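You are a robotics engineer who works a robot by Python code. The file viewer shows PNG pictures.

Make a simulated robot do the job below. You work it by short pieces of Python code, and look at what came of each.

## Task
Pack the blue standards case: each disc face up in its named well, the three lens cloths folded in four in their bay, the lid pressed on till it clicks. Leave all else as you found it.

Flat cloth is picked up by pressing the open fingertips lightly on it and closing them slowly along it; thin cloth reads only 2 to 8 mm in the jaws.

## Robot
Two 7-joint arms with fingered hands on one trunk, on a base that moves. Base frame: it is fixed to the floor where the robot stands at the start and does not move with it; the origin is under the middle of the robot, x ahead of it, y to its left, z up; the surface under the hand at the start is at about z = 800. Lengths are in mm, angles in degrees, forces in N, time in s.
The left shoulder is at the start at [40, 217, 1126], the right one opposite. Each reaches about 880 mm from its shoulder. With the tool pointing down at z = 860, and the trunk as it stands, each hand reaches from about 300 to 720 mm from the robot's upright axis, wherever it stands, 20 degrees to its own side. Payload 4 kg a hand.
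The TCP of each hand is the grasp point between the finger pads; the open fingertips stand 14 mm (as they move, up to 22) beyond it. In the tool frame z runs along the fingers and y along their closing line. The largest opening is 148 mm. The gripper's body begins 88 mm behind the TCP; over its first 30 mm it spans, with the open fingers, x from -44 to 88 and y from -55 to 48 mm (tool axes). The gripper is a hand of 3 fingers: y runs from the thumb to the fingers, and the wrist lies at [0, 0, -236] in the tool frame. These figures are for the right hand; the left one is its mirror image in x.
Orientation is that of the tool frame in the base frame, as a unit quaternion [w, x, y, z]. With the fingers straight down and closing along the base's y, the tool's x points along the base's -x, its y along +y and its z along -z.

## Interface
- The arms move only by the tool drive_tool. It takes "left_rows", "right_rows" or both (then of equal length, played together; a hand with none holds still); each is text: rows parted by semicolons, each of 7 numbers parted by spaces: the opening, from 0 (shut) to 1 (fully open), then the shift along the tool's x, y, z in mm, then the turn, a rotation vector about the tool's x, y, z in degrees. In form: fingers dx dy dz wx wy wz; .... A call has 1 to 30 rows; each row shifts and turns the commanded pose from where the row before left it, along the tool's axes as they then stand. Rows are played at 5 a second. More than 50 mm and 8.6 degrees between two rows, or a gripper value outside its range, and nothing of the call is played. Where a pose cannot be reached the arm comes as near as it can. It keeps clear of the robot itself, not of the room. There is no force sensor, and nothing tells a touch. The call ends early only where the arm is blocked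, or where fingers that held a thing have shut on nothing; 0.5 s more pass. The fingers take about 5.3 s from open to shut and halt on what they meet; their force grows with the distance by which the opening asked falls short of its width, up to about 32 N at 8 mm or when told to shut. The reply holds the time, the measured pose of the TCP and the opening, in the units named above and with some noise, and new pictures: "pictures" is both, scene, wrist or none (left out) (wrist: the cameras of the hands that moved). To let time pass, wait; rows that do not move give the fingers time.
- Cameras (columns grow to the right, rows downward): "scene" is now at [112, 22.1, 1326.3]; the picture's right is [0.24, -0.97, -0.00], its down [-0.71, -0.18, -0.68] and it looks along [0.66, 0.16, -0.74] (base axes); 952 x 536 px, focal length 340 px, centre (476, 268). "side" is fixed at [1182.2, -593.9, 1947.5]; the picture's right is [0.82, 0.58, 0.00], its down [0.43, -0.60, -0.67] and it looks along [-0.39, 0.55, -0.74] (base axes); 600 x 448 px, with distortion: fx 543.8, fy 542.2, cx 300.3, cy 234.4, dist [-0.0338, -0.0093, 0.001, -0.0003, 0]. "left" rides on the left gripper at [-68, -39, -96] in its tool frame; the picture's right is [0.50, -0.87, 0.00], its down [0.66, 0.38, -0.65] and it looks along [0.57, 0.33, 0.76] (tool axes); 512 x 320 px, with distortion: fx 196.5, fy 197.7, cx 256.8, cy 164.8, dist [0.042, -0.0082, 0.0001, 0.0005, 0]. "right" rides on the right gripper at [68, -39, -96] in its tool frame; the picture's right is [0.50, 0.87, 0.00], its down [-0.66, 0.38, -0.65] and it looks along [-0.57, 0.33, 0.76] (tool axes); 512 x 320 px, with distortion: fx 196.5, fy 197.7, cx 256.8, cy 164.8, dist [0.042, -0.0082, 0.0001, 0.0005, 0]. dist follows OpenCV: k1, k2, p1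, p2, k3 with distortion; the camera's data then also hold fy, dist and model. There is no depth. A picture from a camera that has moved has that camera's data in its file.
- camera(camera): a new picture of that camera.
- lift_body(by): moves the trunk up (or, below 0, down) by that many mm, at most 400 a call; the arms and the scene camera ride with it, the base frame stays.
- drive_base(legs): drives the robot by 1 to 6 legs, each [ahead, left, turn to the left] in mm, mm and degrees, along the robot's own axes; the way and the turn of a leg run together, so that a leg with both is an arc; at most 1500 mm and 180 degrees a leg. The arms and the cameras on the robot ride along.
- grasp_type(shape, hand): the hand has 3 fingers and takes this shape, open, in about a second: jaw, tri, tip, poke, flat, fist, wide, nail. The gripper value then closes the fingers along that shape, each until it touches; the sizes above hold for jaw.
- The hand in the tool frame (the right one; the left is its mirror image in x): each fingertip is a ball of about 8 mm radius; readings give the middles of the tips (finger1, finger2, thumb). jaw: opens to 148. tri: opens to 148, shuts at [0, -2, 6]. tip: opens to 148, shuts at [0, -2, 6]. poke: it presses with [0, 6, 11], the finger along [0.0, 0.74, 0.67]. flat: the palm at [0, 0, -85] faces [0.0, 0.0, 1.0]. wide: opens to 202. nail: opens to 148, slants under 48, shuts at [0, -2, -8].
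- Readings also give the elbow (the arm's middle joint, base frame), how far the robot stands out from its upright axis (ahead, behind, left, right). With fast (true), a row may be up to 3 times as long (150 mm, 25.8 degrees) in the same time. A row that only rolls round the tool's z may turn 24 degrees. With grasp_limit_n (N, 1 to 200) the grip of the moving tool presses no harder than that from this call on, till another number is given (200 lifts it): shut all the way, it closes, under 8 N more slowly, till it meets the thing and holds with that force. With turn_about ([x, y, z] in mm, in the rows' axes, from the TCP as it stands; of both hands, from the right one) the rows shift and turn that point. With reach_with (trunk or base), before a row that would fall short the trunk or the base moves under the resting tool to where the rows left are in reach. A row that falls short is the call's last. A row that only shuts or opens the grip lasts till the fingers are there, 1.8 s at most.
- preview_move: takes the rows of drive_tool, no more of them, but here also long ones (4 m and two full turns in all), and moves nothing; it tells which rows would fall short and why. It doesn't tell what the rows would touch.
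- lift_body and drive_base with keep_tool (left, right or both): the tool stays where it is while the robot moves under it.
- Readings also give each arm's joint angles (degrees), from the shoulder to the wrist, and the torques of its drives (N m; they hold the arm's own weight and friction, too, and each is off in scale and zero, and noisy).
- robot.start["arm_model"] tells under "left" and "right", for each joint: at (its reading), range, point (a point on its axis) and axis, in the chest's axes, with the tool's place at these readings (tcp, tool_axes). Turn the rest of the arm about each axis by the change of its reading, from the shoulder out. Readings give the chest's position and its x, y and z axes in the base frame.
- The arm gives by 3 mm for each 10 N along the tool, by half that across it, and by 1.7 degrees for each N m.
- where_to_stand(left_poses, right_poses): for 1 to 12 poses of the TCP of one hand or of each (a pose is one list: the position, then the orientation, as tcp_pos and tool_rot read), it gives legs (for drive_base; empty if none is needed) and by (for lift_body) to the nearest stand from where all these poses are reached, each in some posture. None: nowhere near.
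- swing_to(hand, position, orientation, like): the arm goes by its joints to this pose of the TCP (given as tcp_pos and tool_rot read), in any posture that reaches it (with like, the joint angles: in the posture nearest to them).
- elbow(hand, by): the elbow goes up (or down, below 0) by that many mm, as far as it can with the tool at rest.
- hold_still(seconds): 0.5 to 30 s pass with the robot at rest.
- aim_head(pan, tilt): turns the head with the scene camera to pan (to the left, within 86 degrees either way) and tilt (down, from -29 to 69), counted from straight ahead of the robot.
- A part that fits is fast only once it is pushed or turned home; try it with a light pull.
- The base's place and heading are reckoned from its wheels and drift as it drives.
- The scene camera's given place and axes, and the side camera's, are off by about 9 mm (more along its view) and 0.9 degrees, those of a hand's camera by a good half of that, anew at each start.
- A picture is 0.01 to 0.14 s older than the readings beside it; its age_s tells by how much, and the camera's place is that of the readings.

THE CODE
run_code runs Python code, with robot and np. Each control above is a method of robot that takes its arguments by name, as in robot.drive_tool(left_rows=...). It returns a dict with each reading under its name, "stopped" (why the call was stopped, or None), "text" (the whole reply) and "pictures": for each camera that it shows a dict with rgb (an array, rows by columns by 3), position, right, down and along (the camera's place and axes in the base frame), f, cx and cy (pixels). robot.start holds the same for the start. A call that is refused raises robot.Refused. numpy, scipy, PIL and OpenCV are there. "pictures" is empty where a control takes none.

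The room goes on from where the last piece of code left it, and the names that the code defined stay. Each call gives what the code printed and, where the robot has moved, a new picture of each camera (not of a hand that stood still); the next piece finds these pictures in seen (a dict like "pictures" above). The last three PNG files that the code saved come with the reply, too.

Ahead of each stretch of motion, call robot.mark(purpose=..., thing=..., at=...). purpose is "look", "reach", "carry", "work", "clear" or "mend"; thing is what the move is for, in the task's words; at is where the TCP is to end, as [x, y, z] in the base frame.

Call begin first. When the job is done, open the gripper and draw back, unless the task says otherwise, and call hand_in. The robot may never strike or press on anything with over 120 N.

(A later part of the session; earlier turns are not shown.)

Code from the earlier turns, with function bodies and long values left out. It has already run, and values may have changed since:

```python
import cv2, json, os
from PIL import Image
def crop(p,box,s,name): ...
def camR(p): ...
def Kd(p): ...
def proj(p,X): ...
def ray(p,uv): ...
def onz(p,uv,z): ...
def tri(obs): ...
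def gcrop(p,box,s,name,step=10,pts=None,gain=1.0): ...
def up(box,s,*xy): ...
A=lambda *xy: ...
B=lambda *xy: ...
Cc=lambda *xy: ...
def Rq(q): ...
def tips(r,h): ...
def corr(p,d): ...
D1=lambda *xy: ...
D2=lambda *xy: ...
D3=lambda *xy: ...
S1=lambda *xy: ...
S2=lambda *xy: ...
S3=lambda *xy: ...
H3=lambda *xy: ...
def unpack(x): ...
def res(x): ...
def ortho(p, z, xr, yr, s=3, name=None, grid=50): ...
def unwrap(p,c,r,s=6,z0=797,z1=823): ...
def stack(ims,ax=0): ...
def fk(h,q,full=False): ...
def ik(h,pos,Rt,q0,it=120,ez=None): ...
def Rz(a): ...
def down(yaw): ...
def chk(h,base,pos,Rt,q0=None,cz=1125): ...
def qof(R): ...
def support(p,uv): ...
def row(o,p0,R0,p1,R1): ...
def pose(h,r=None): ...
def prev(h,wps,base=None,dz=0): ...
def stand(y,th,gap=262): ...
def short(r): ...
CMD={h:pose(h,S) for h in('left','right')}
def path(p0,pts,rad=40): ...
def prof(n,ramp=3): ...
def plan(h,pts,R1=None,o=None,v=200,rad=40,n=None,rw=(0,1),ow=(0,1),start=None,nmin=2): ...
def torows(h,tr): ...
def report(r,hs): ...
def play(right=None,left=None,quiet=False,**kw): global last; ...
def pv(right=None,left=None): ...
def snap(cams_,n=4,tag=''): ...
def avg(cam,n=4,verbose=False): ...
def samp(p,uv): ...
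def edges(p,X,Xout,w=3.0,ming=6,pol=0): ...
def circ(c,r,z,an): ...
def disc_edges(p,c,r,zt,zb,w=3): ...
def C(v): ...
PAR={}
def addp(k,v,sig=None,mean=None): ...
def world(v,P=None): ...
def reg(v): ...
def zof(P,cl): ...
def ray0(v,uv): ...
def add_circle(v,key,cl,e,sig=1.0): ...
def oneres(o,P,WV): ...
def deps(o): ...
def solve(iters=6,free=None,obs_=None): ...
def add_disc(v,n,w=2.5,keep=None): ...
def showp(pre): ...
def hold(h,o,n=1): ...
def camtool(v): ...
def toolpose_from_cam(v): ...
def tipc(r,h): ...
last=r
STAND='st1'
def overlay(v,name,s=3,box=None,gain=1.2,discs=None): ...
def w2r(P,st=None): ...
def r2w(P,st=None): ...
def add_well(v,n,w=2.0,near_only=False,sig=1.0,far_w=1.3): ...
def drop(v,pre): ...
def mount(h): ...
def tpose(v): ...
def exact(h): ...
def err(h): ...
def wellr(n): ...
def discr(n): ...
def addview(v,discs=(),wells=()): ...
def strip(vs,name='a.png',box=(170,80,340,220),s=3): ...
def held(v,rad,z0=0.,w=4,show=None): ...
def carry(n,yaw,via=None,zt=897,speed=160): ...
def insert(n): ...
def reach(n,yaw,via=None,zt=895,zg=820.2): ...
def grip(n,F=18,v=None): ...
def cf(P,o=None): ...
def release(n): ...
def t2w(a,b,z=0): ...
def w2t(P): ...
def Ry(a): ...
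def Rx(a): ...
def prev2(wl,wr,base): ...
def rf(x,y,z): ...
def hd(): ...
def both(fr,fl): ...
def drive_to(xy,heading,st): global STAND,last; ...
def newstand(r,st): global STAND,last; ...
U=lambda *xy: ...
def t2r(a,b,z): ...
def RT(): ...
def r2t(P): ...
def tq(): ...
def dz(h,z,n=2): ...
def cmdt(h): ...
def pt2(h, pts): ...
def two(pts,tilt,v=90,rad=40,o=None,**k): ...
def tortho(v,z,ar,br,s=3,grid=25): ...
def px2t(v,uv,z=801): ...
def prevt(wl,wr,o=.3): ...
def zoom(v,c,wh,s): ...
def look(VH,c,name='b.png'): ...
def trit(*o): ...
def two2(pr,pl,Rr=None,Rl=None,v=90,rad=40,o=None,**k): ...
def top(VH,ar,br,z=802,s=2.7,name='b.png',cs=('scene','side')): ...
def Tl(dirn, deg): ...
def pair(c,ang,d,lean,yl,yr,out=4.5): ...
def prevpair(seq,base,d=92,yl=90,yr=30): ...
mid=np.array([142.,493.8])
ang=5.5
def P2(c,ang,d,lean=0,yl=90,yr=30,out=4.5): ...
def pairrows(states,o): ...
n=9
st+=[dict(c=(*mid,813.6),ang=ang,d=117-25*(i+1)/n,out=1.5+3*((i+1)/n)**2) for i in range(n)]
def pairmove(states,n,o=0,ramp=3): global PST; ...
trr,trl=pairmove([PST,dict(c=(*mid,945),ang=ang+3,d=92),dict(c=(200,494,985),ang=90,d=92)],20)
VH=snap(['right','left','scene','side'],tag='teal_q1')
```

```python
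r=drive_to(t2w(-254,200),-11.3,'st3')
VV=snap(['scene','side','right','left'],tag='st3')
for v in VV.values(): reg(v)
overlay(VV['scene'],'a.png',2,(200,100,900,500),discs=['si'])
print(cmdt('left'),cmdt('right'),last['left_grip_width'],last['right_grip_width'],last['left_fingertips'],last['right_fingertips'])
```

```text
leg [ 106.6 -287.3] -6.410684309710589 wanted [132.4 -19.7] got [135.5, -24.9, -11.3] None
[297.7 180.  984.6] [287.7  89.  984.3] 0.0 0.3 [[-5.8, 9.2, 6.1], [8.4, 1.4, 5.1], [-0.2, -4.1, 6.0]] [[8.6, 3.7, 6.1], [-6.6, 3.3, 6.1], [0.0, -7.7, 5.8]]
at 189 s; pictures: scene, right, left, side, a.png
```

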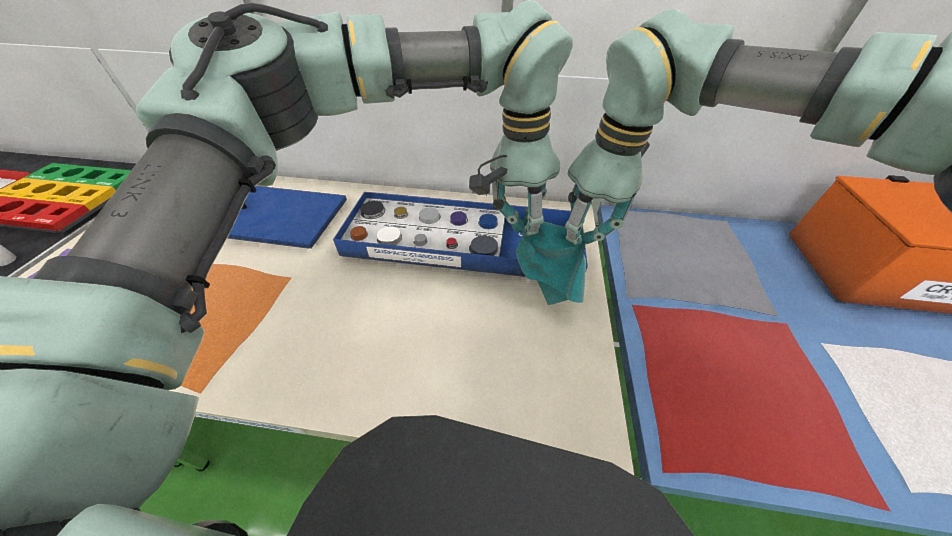

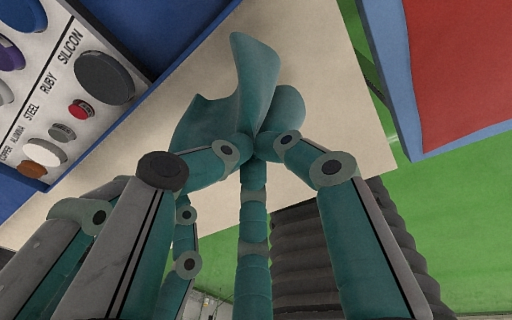

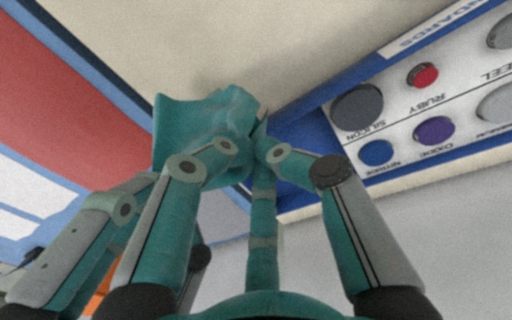

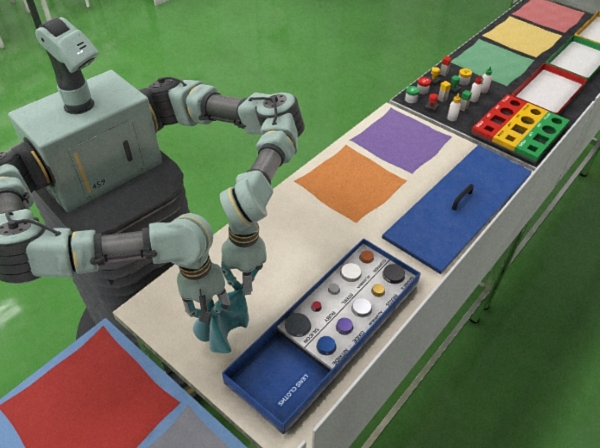

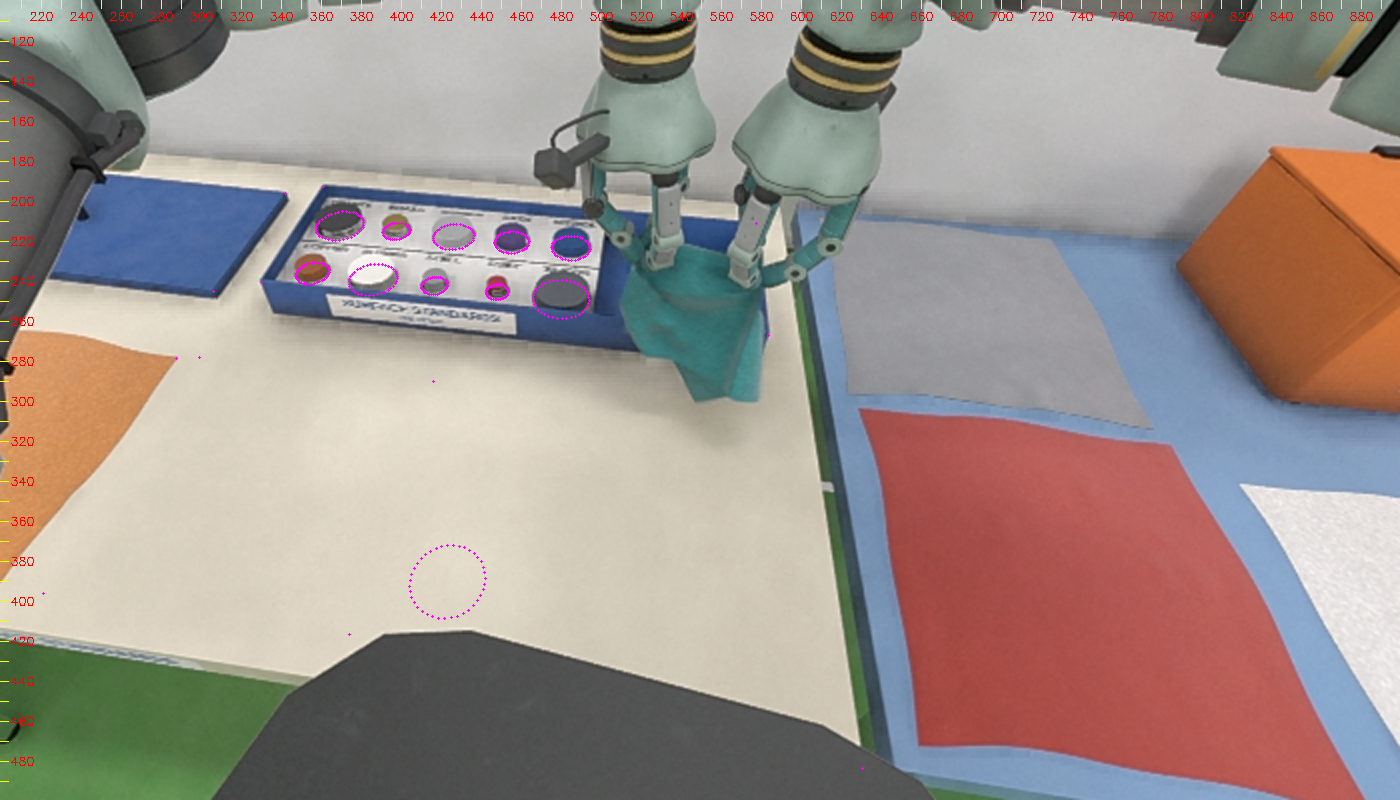

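```python
VH=snap(['scene','side','left','right'],4,'bayA')
Image.fromarray(VH['scene']['rgb']).resize((1428,804),Image.BICUBIC).save('a.png')
look(VH,(350,140,900),'b.png')
Image.fromarray(stack([cv2.resize(VH[c]['rgb'],None,fx=1.7,fy=1.7,interpolation=cv2.INTER_CUBIC) for c in('left','right')],1)).save('c.png')
print(cmdt('left'),cmdt('right'))
print(last['text'])
```

```text
scene box (416, 143) s 4
side box (174, 253) s 5
[297.7 180.  984.6] [287.7  89.  984.3]
time: 188.2
left_tcp_pos: [680.0, -89.7, 984.6]
left_tool_rot: [0.039, 0.994, -0.1, -0.006]
left_grip_width: 0.0
left_shape: jaw
left_fingertips: [[-5.8, 9.2, 6.1], [8.4, 1.4, 5.1], [-0.2, -4.1, 6.0]]
left_joint angles: [105.8, 17.8, -98.3, 81.1, -104.4, 102.3, 119.8]
left_joint torques: [19.86, 1.54, 6.09, -1.78, -0.07, -0.02, -0.09]
left_elbow: [569.0, 193.0, 1220.0]
right_tcp_pos: [661.8, -179.5, 984.3]
right_tool_rot: [-0.039, 0.811, -0.584, -0.016]
right_grip_width: 0.3
right_shape: jaw
right_fingertips: [[8.6, 3.7, 6.1], [-6.6, 3.3, 6.1], [0.0, -7.7, 5.8]]
right_joint angles: [109.1, 16.4, -103.8, 80.9, -98.4, 97.1, 1.9]
right_joint torques: [19.26, -1.54, 5.36, -3.68, -0.26, 0.03, 0.16]
right_elbow: [450.0, -386.0, 1238.0]
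trunk travel left (down, up): [-297.0, 208.0]
robot x, y, heading: [135.5, -24.9, -11.3]
stands out: [640.0, 280.0, 360.0, 370.0]
chest position: [140.7, -32.5, 1126.4]
chest axes: [[0.9806, -0.1958, -0.0073], [0.1958, 0.9806, 0.0049], [0.0062, -0.0063, 1.0]]
head pan, tilt: [13.9, 47.0]
at 192 s; pictures: a.png, b.png, c.png
```

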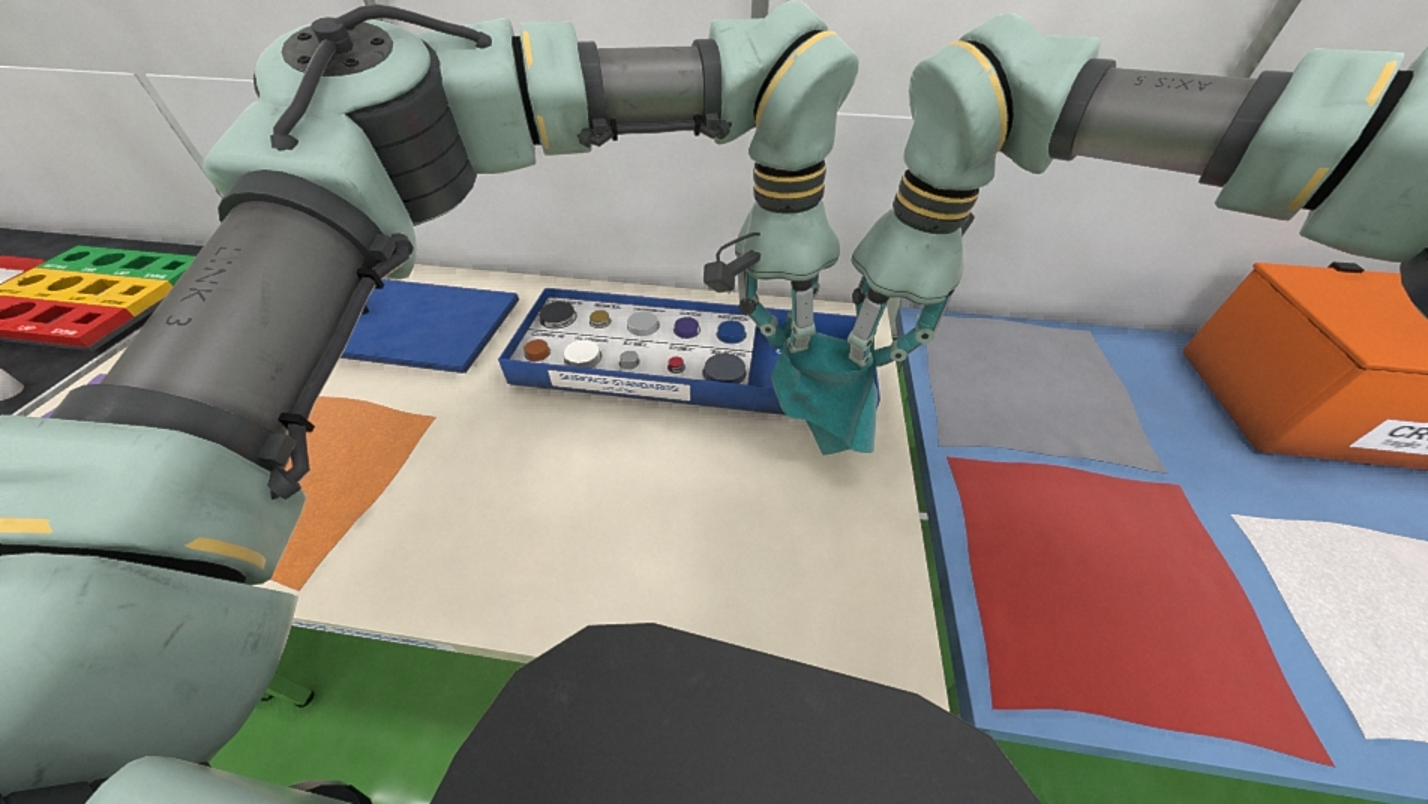

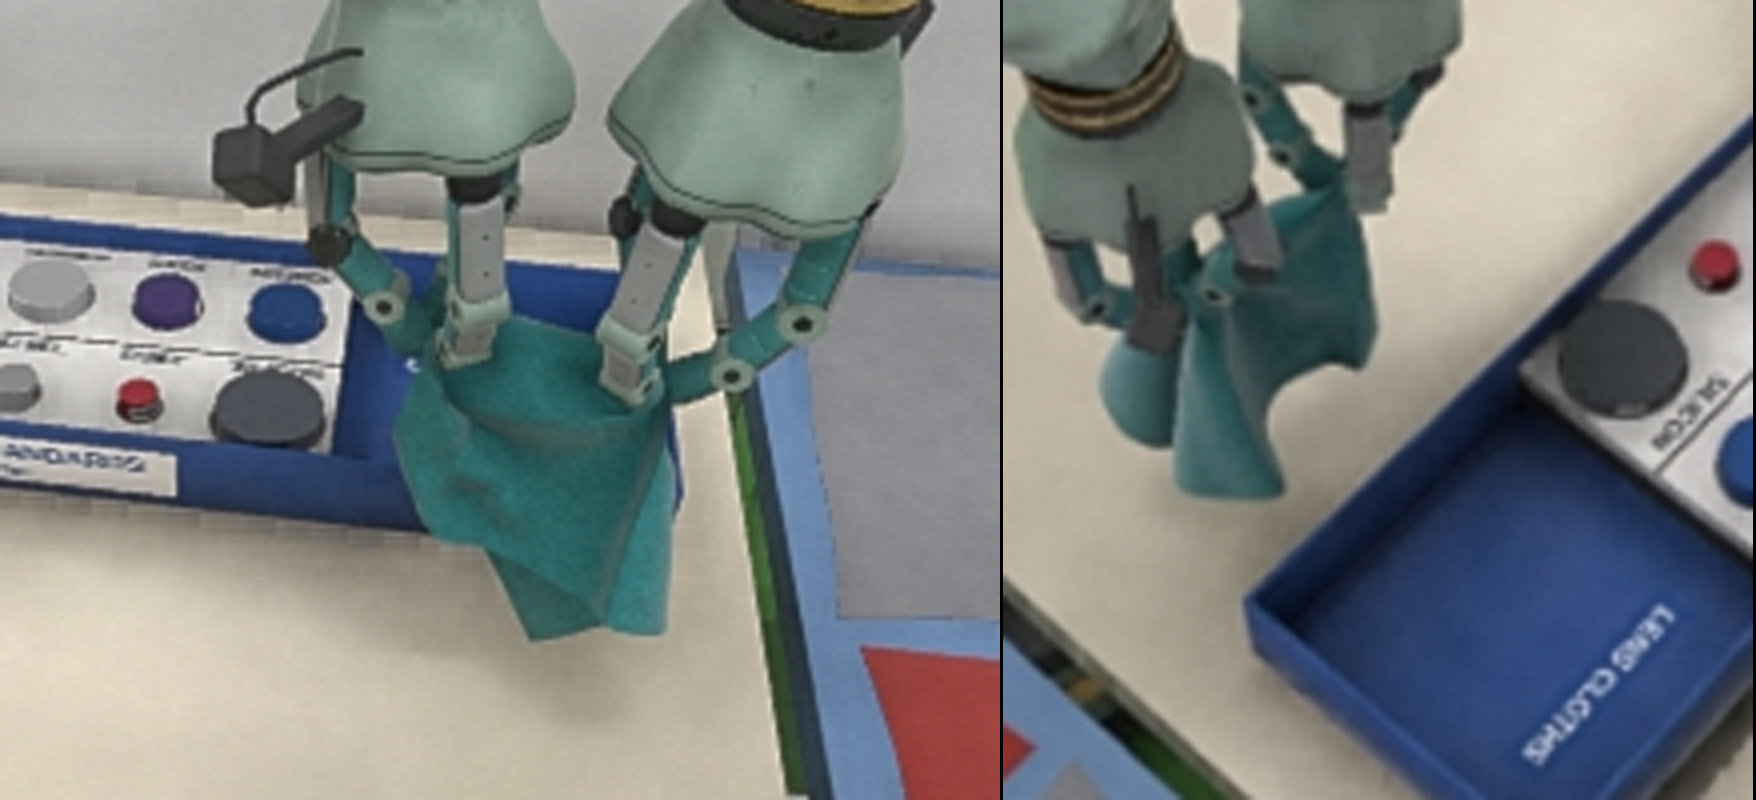

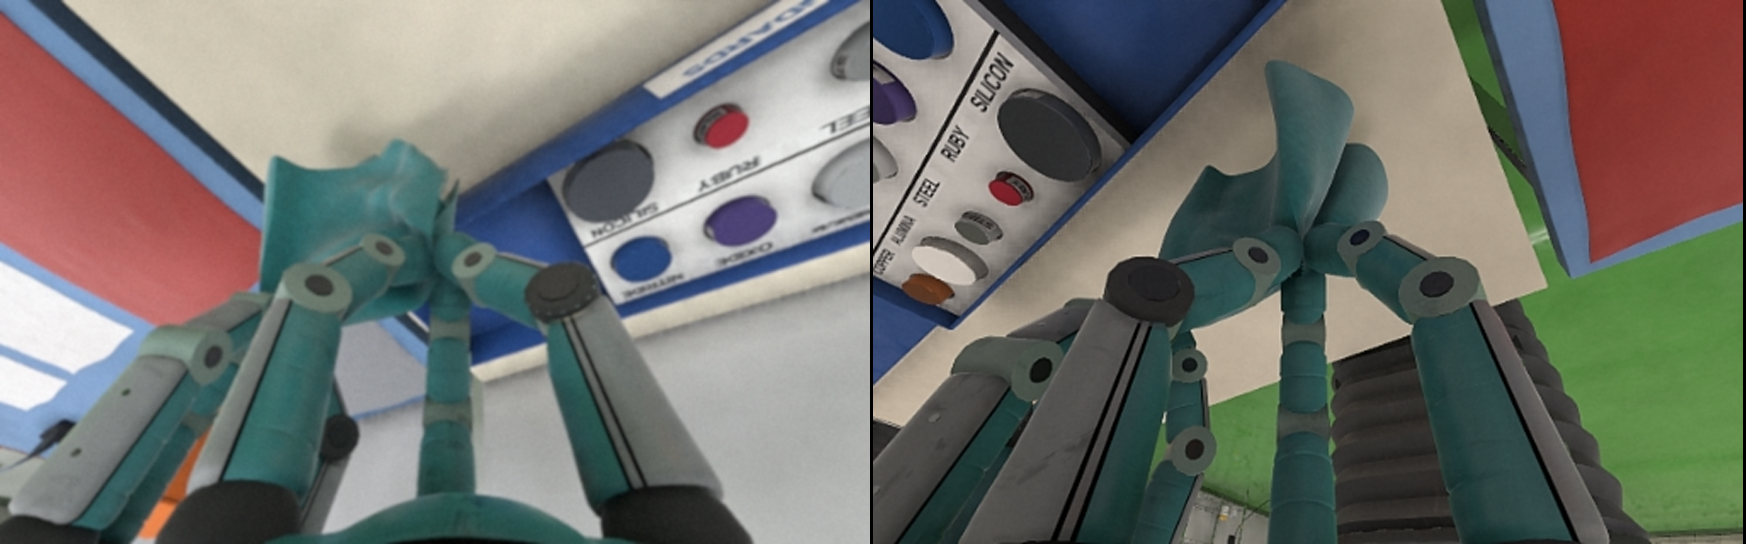

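```python
S0=dict(c=(292.7,134.5,984.5),ang=83.7,d=92)
sts=[S0,dict(c=(318,139,915),ang=90,d=92,lean=3),dict(c=(372,139,882),ang=90,d=92,lean=12),dict(c=(440,139,870),ang=90,d=92,lean=21)]
trr,trl=pairmove(sts,14)
print(np.round(trr[0][1]-CMD['right'][0],1),np.round(trl[0][1]-CMD['left'][0],1))
print(pv(trr,trl))
print(prevpair([((440,139,870),90,21),((497,139,848),90,28)],[*r2w(np.r_[last['robot x, y, heading'][:2],0])[:2],last['robot x, y, heading'][2]+PAR[STAND][2]]))
```

```text
[ 2.1 -0.1 -4.7] [ 1.6  0.4 -5. ]
every row is in reach
['every row is in reach']
at 195 s; pictures: scene, side
```

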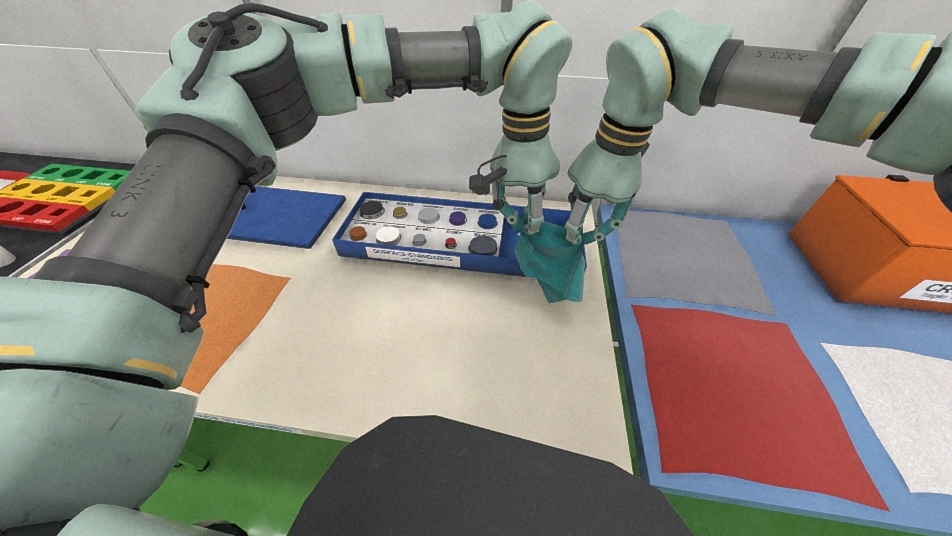

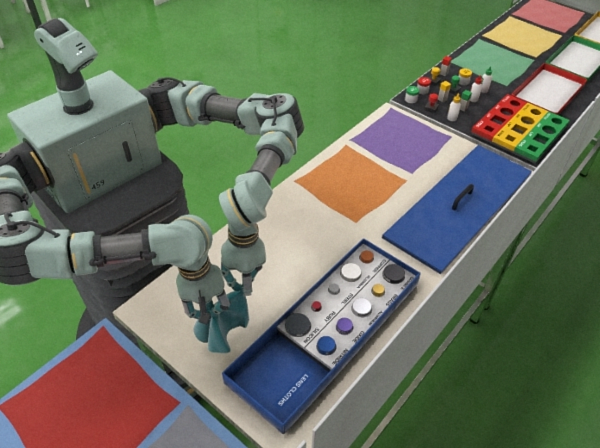

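```python
robot.mark(purpose='carry',thing='teal lens cloth',at=[float(x) for x in t2r(495,139,848)])
trr,trl=pairmove(sts,14)
play(trr,trl)
VH=snap(['scene','side','left','right'],3,'bayB')
look(VH,(420,140,860),'b.png')
Image.fromarray(stack([cv2.resize(VH[c]['rgb'],None,fx=1.7,fy=1.7,interpolation=cv2.INTER_CUBIC) for c in('left','right')],1)).save('c.png')
print(err('left'),err('right'))
```

```text
right t 198.1 tcp [ 813.8 -186.6  869.9] err [-0.   2.7 -0.1] [-0.1  0.1 -0.1] w 0.3 tips [[8.6, 3.7, 6.1], [-6.6, 3.3, 6.1], [0.0, -7.7, 5.8]] q [93, 8, -105, 57, -111, 72, -4]
left t 198.1 tcp [821.9 -94.8 869.8] err [-0.3  2.9 -0.2] [-0.3 -0.3  0.1] w 0.0 tips [[-2.4, 10.3, 4.9], [9.0, 0.2, 5.0], [-0.2, -4.1, 6.0]] q [92, 14, -101, 66, -123, 78, 130]
["left joints allow a turn about the tool's z of: [300.0, -60.0]", "right joints allow a turn about the tool's z of: [200.0, -160.0]"]
scene box (414, 135) s 4
side box (198, 281) s 5
[-1.1  3.8 -0.4] [1.6 3.2 0.6]
at 199 s; pictures: scene, right, left, side, b.png, c.png
```

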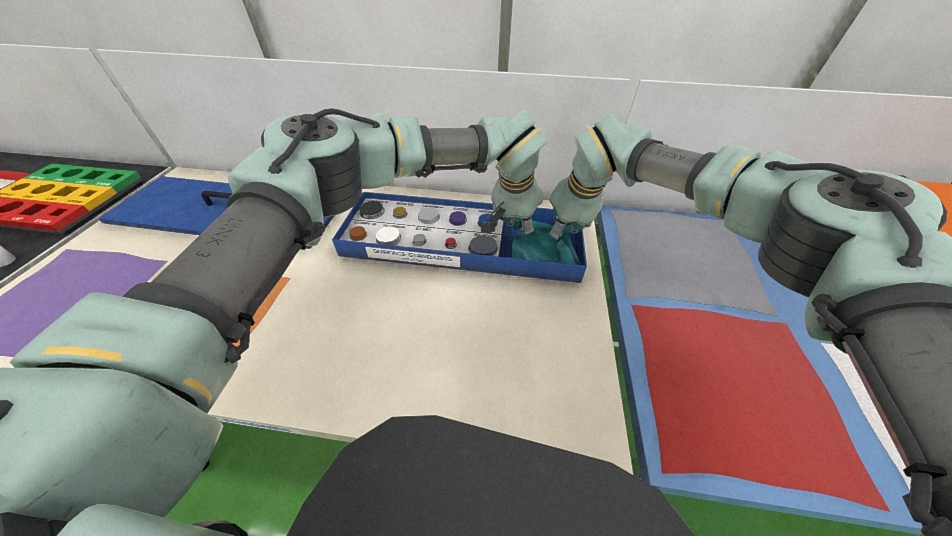

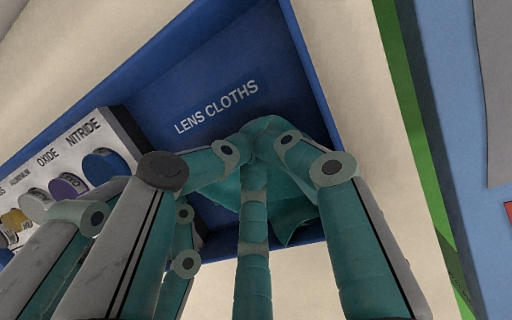

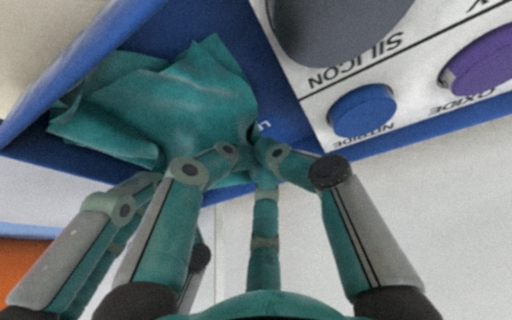

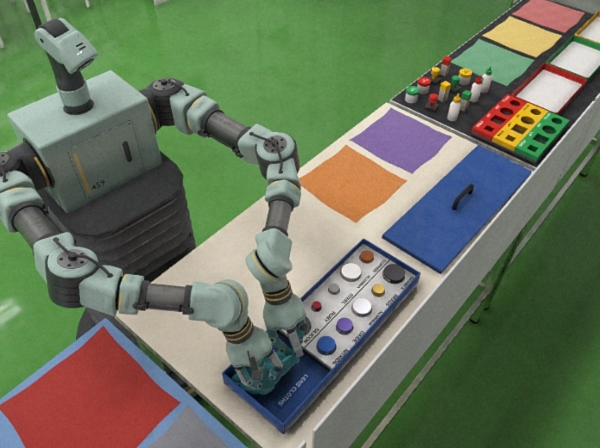

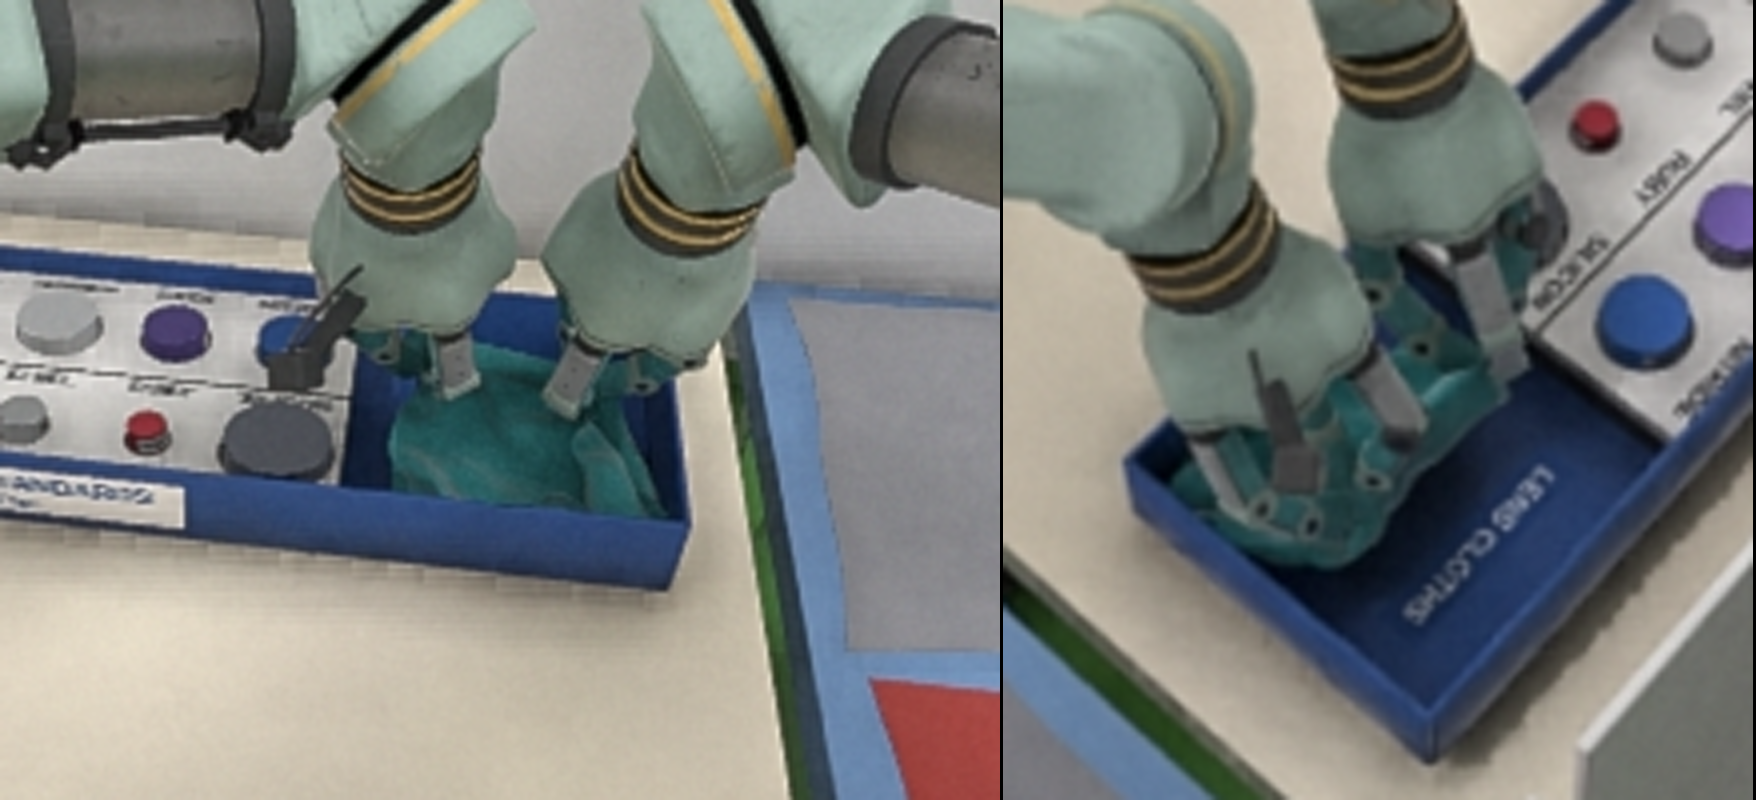

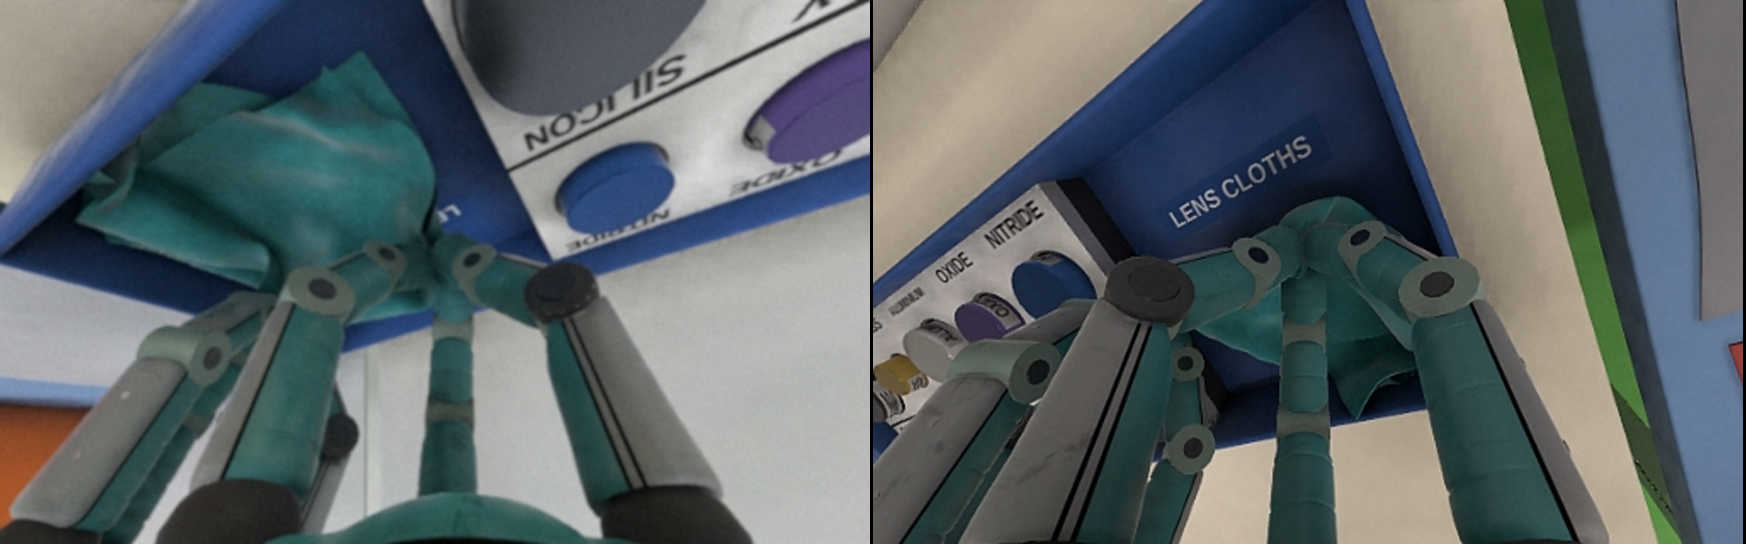

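```python
trr,trl=pairmove([PST,dict(c=(470,138,853),ang=90,d=93,lean=25),dict(c=(495,137.5,847),ang=90,d=95,lean=28)],6)
play(trr,trl)
VH=snap(['scene','side','left','right'],3,'bayC')
look(VH,(440,140,840),'b.png')
Image.fromarray(stack([cv2.resize(VH[c]['rgb'],None,fx=1.7,fy=1.7,interpolation=cv2.INTER_CUBIC) for c in('left','right')],1)).save('c.png')
print(err('left'),err('right'))
```

```text
right t 201.0 tcp [ 869.3 -193.9  847.1] err [1.  3.4 0.1] [-0.1  0.1 -0.1] w 0.3 tips [[8.6, 3.7, 6.1], [-6.6, 3.3, 6.1], [0.0, -7.7, 5.8]] q [88, 1, -103, 39, -111, 63, -12]
left t 201.0 tcp [876.7 -99.4 847.2] err [-0.3  3.3  0.2] [ 0.1 -0.2 -0. ] w 0.0 tips [[-2.4, 10.3, 4.9], [9.8, 0.3, 4.7], [-0.3, -3.3, 6.0]] q [87, 9, -100, 52, -126, 69, 127]
["left joints allow a turn about the tool's z of: [300.0, -50.0]", "right joints allow a turn about the tool's z of: [190.0, -160.0]"]
scene box (413, 135) s 4
side box (205, 288) s 5
[-1.3  4.1 -0. ] [2.5 3.8 0.6]
at 201 s; pictures: scene, right, left, side, b.png, c.png
```

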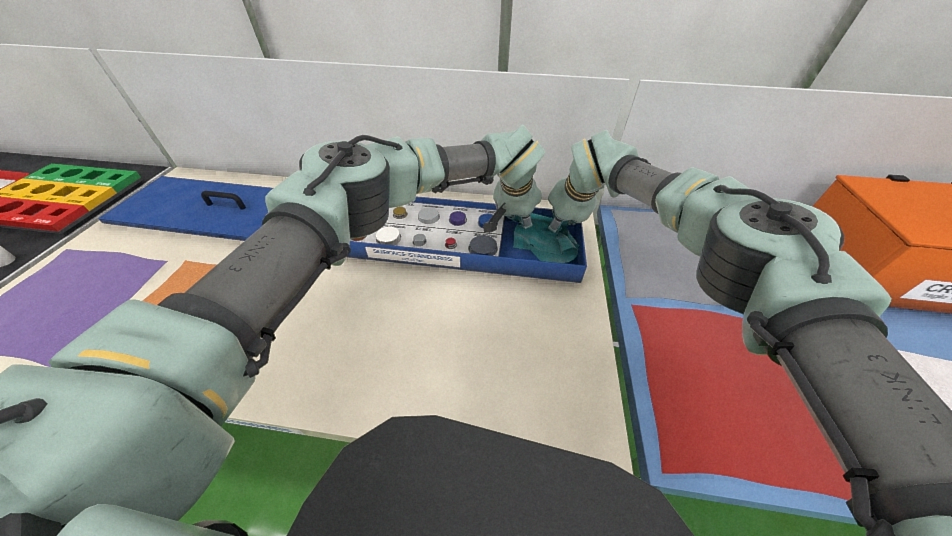

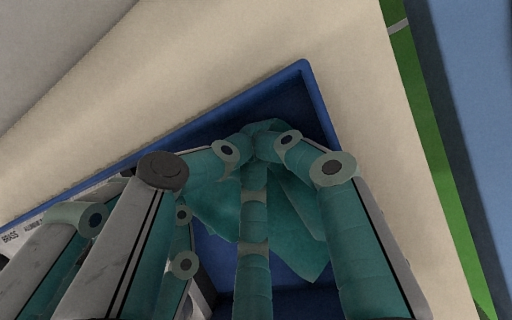

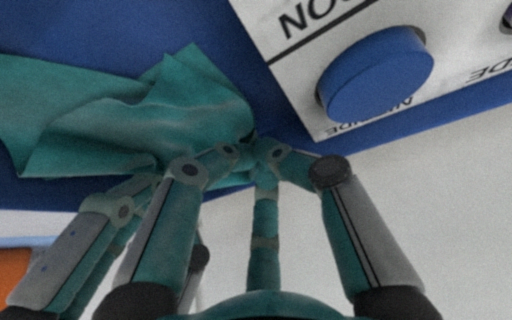

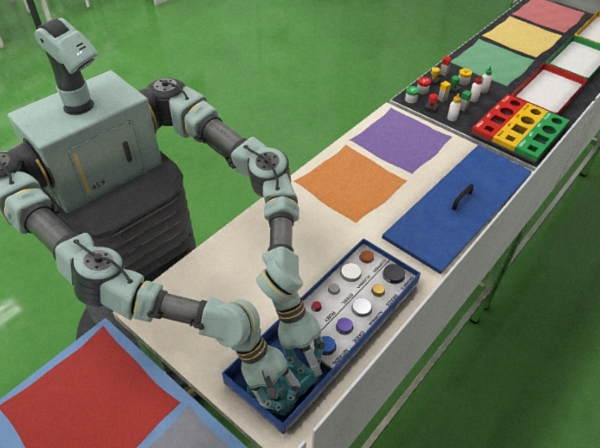

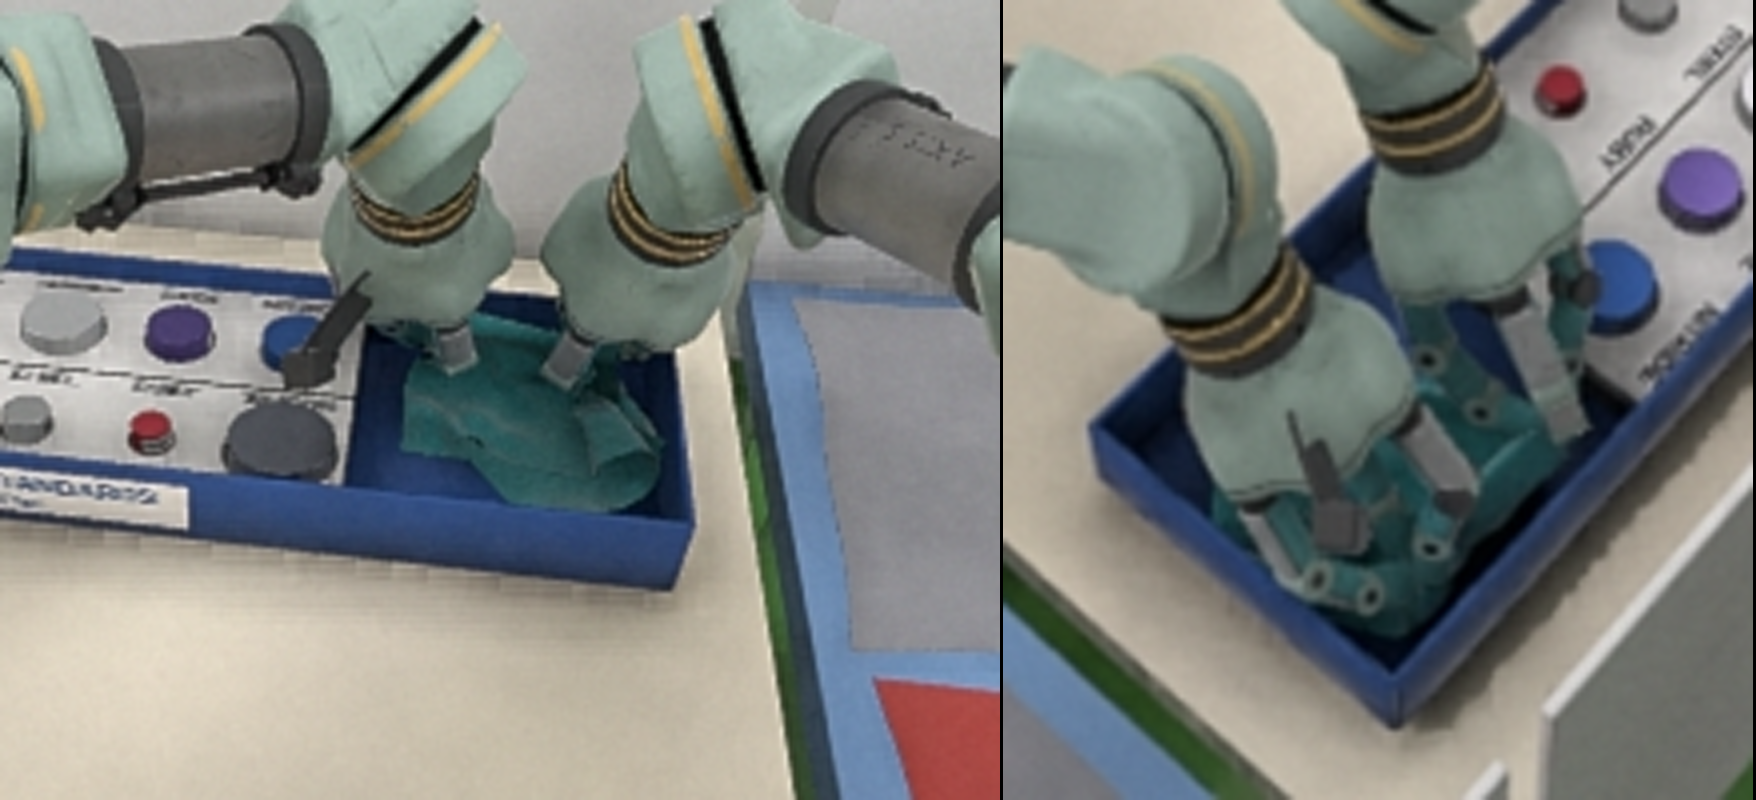

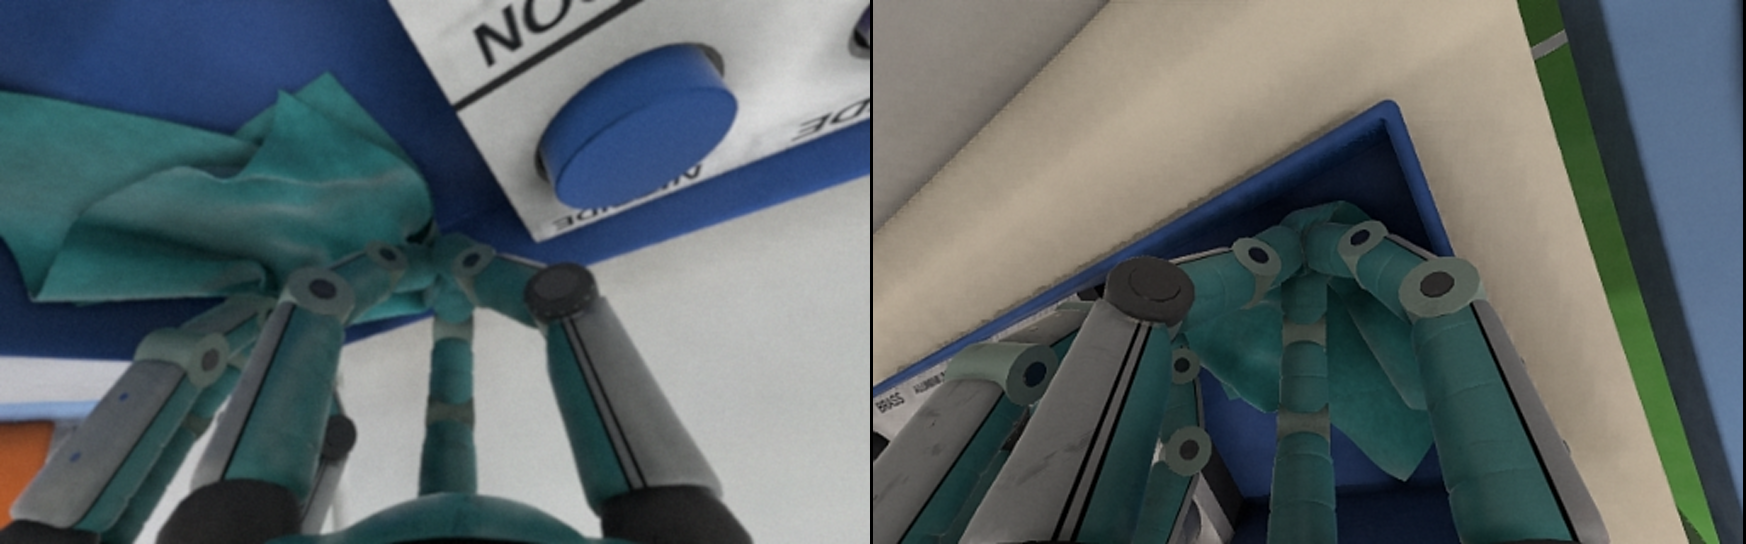

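```python
robot.mark(purpose='clear',thing='teal lens cloth',at=[float(x) for x in t2r(440,139,960)])
s=dict(PST); sts=[]
for i in range(4):
    s=dict(s); s['d']=95+ (i+1)*1.0; sts.append(s)
trr,trl=pairrows(sts,.15); PST=sts[-1]
r2_,l2_=pairmove([PST,dict(c=(488,137.5,880),ang=90,d=102,lean=27),dict(c=(455,139,950),ang=90,d=125,lean=22)],7,o=.15)
play(trr+r2_,trl+l2_)
VH=snap(['scene','side','left','right'],3,'bayD')
look(VH,(440,140,840),'b.png')
Image.fromarray(stack([cv2.resize(VH[c]['rgb'],None,fx=1.7,fy=1.7,interpolation=cv2.INTER_CUBIC) for c in('left','right')],1)).save('c.png')
top(VH,(340,540),(40,240),z=810,s=3,name='a.png',cs=('scene','side','left'))
```

```text
right t 204.3 tcp [ 827.  -203.8  950.6] err [-0.3  3.3  0.6] [ 0.1  0.1 -0.1] w 22.7 tips [[17.2, 10.1, 5.7], [-15.5, 9.7, 5.8], [0.3, -18.7, 5.5]] q [100, 8, -104, 53, -107, 78, -13]
left t 204.3 tcp [838.5 -79.3 949.8] err [-0.1  3.3 -0.2] [0.  0.1 0. ] w 22.1 tips [[-17.3, 8.7, 6.1], [15.6, 9.9, 5.8], [0.0, -19.1, 5.6]] q [99, 15, -100, 63, -119, 84, 122]
["left joints allow a turn about the tool's z of: [290.0, -70.0]", "right joints allow a turn about the tool's z of: [190.0, -150.0]"]
scene box (413, 135) s 4
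side box (205, 288) s 5
at 204 s; pictures: scene, right, left, side, b.png, c.png, a.png
```

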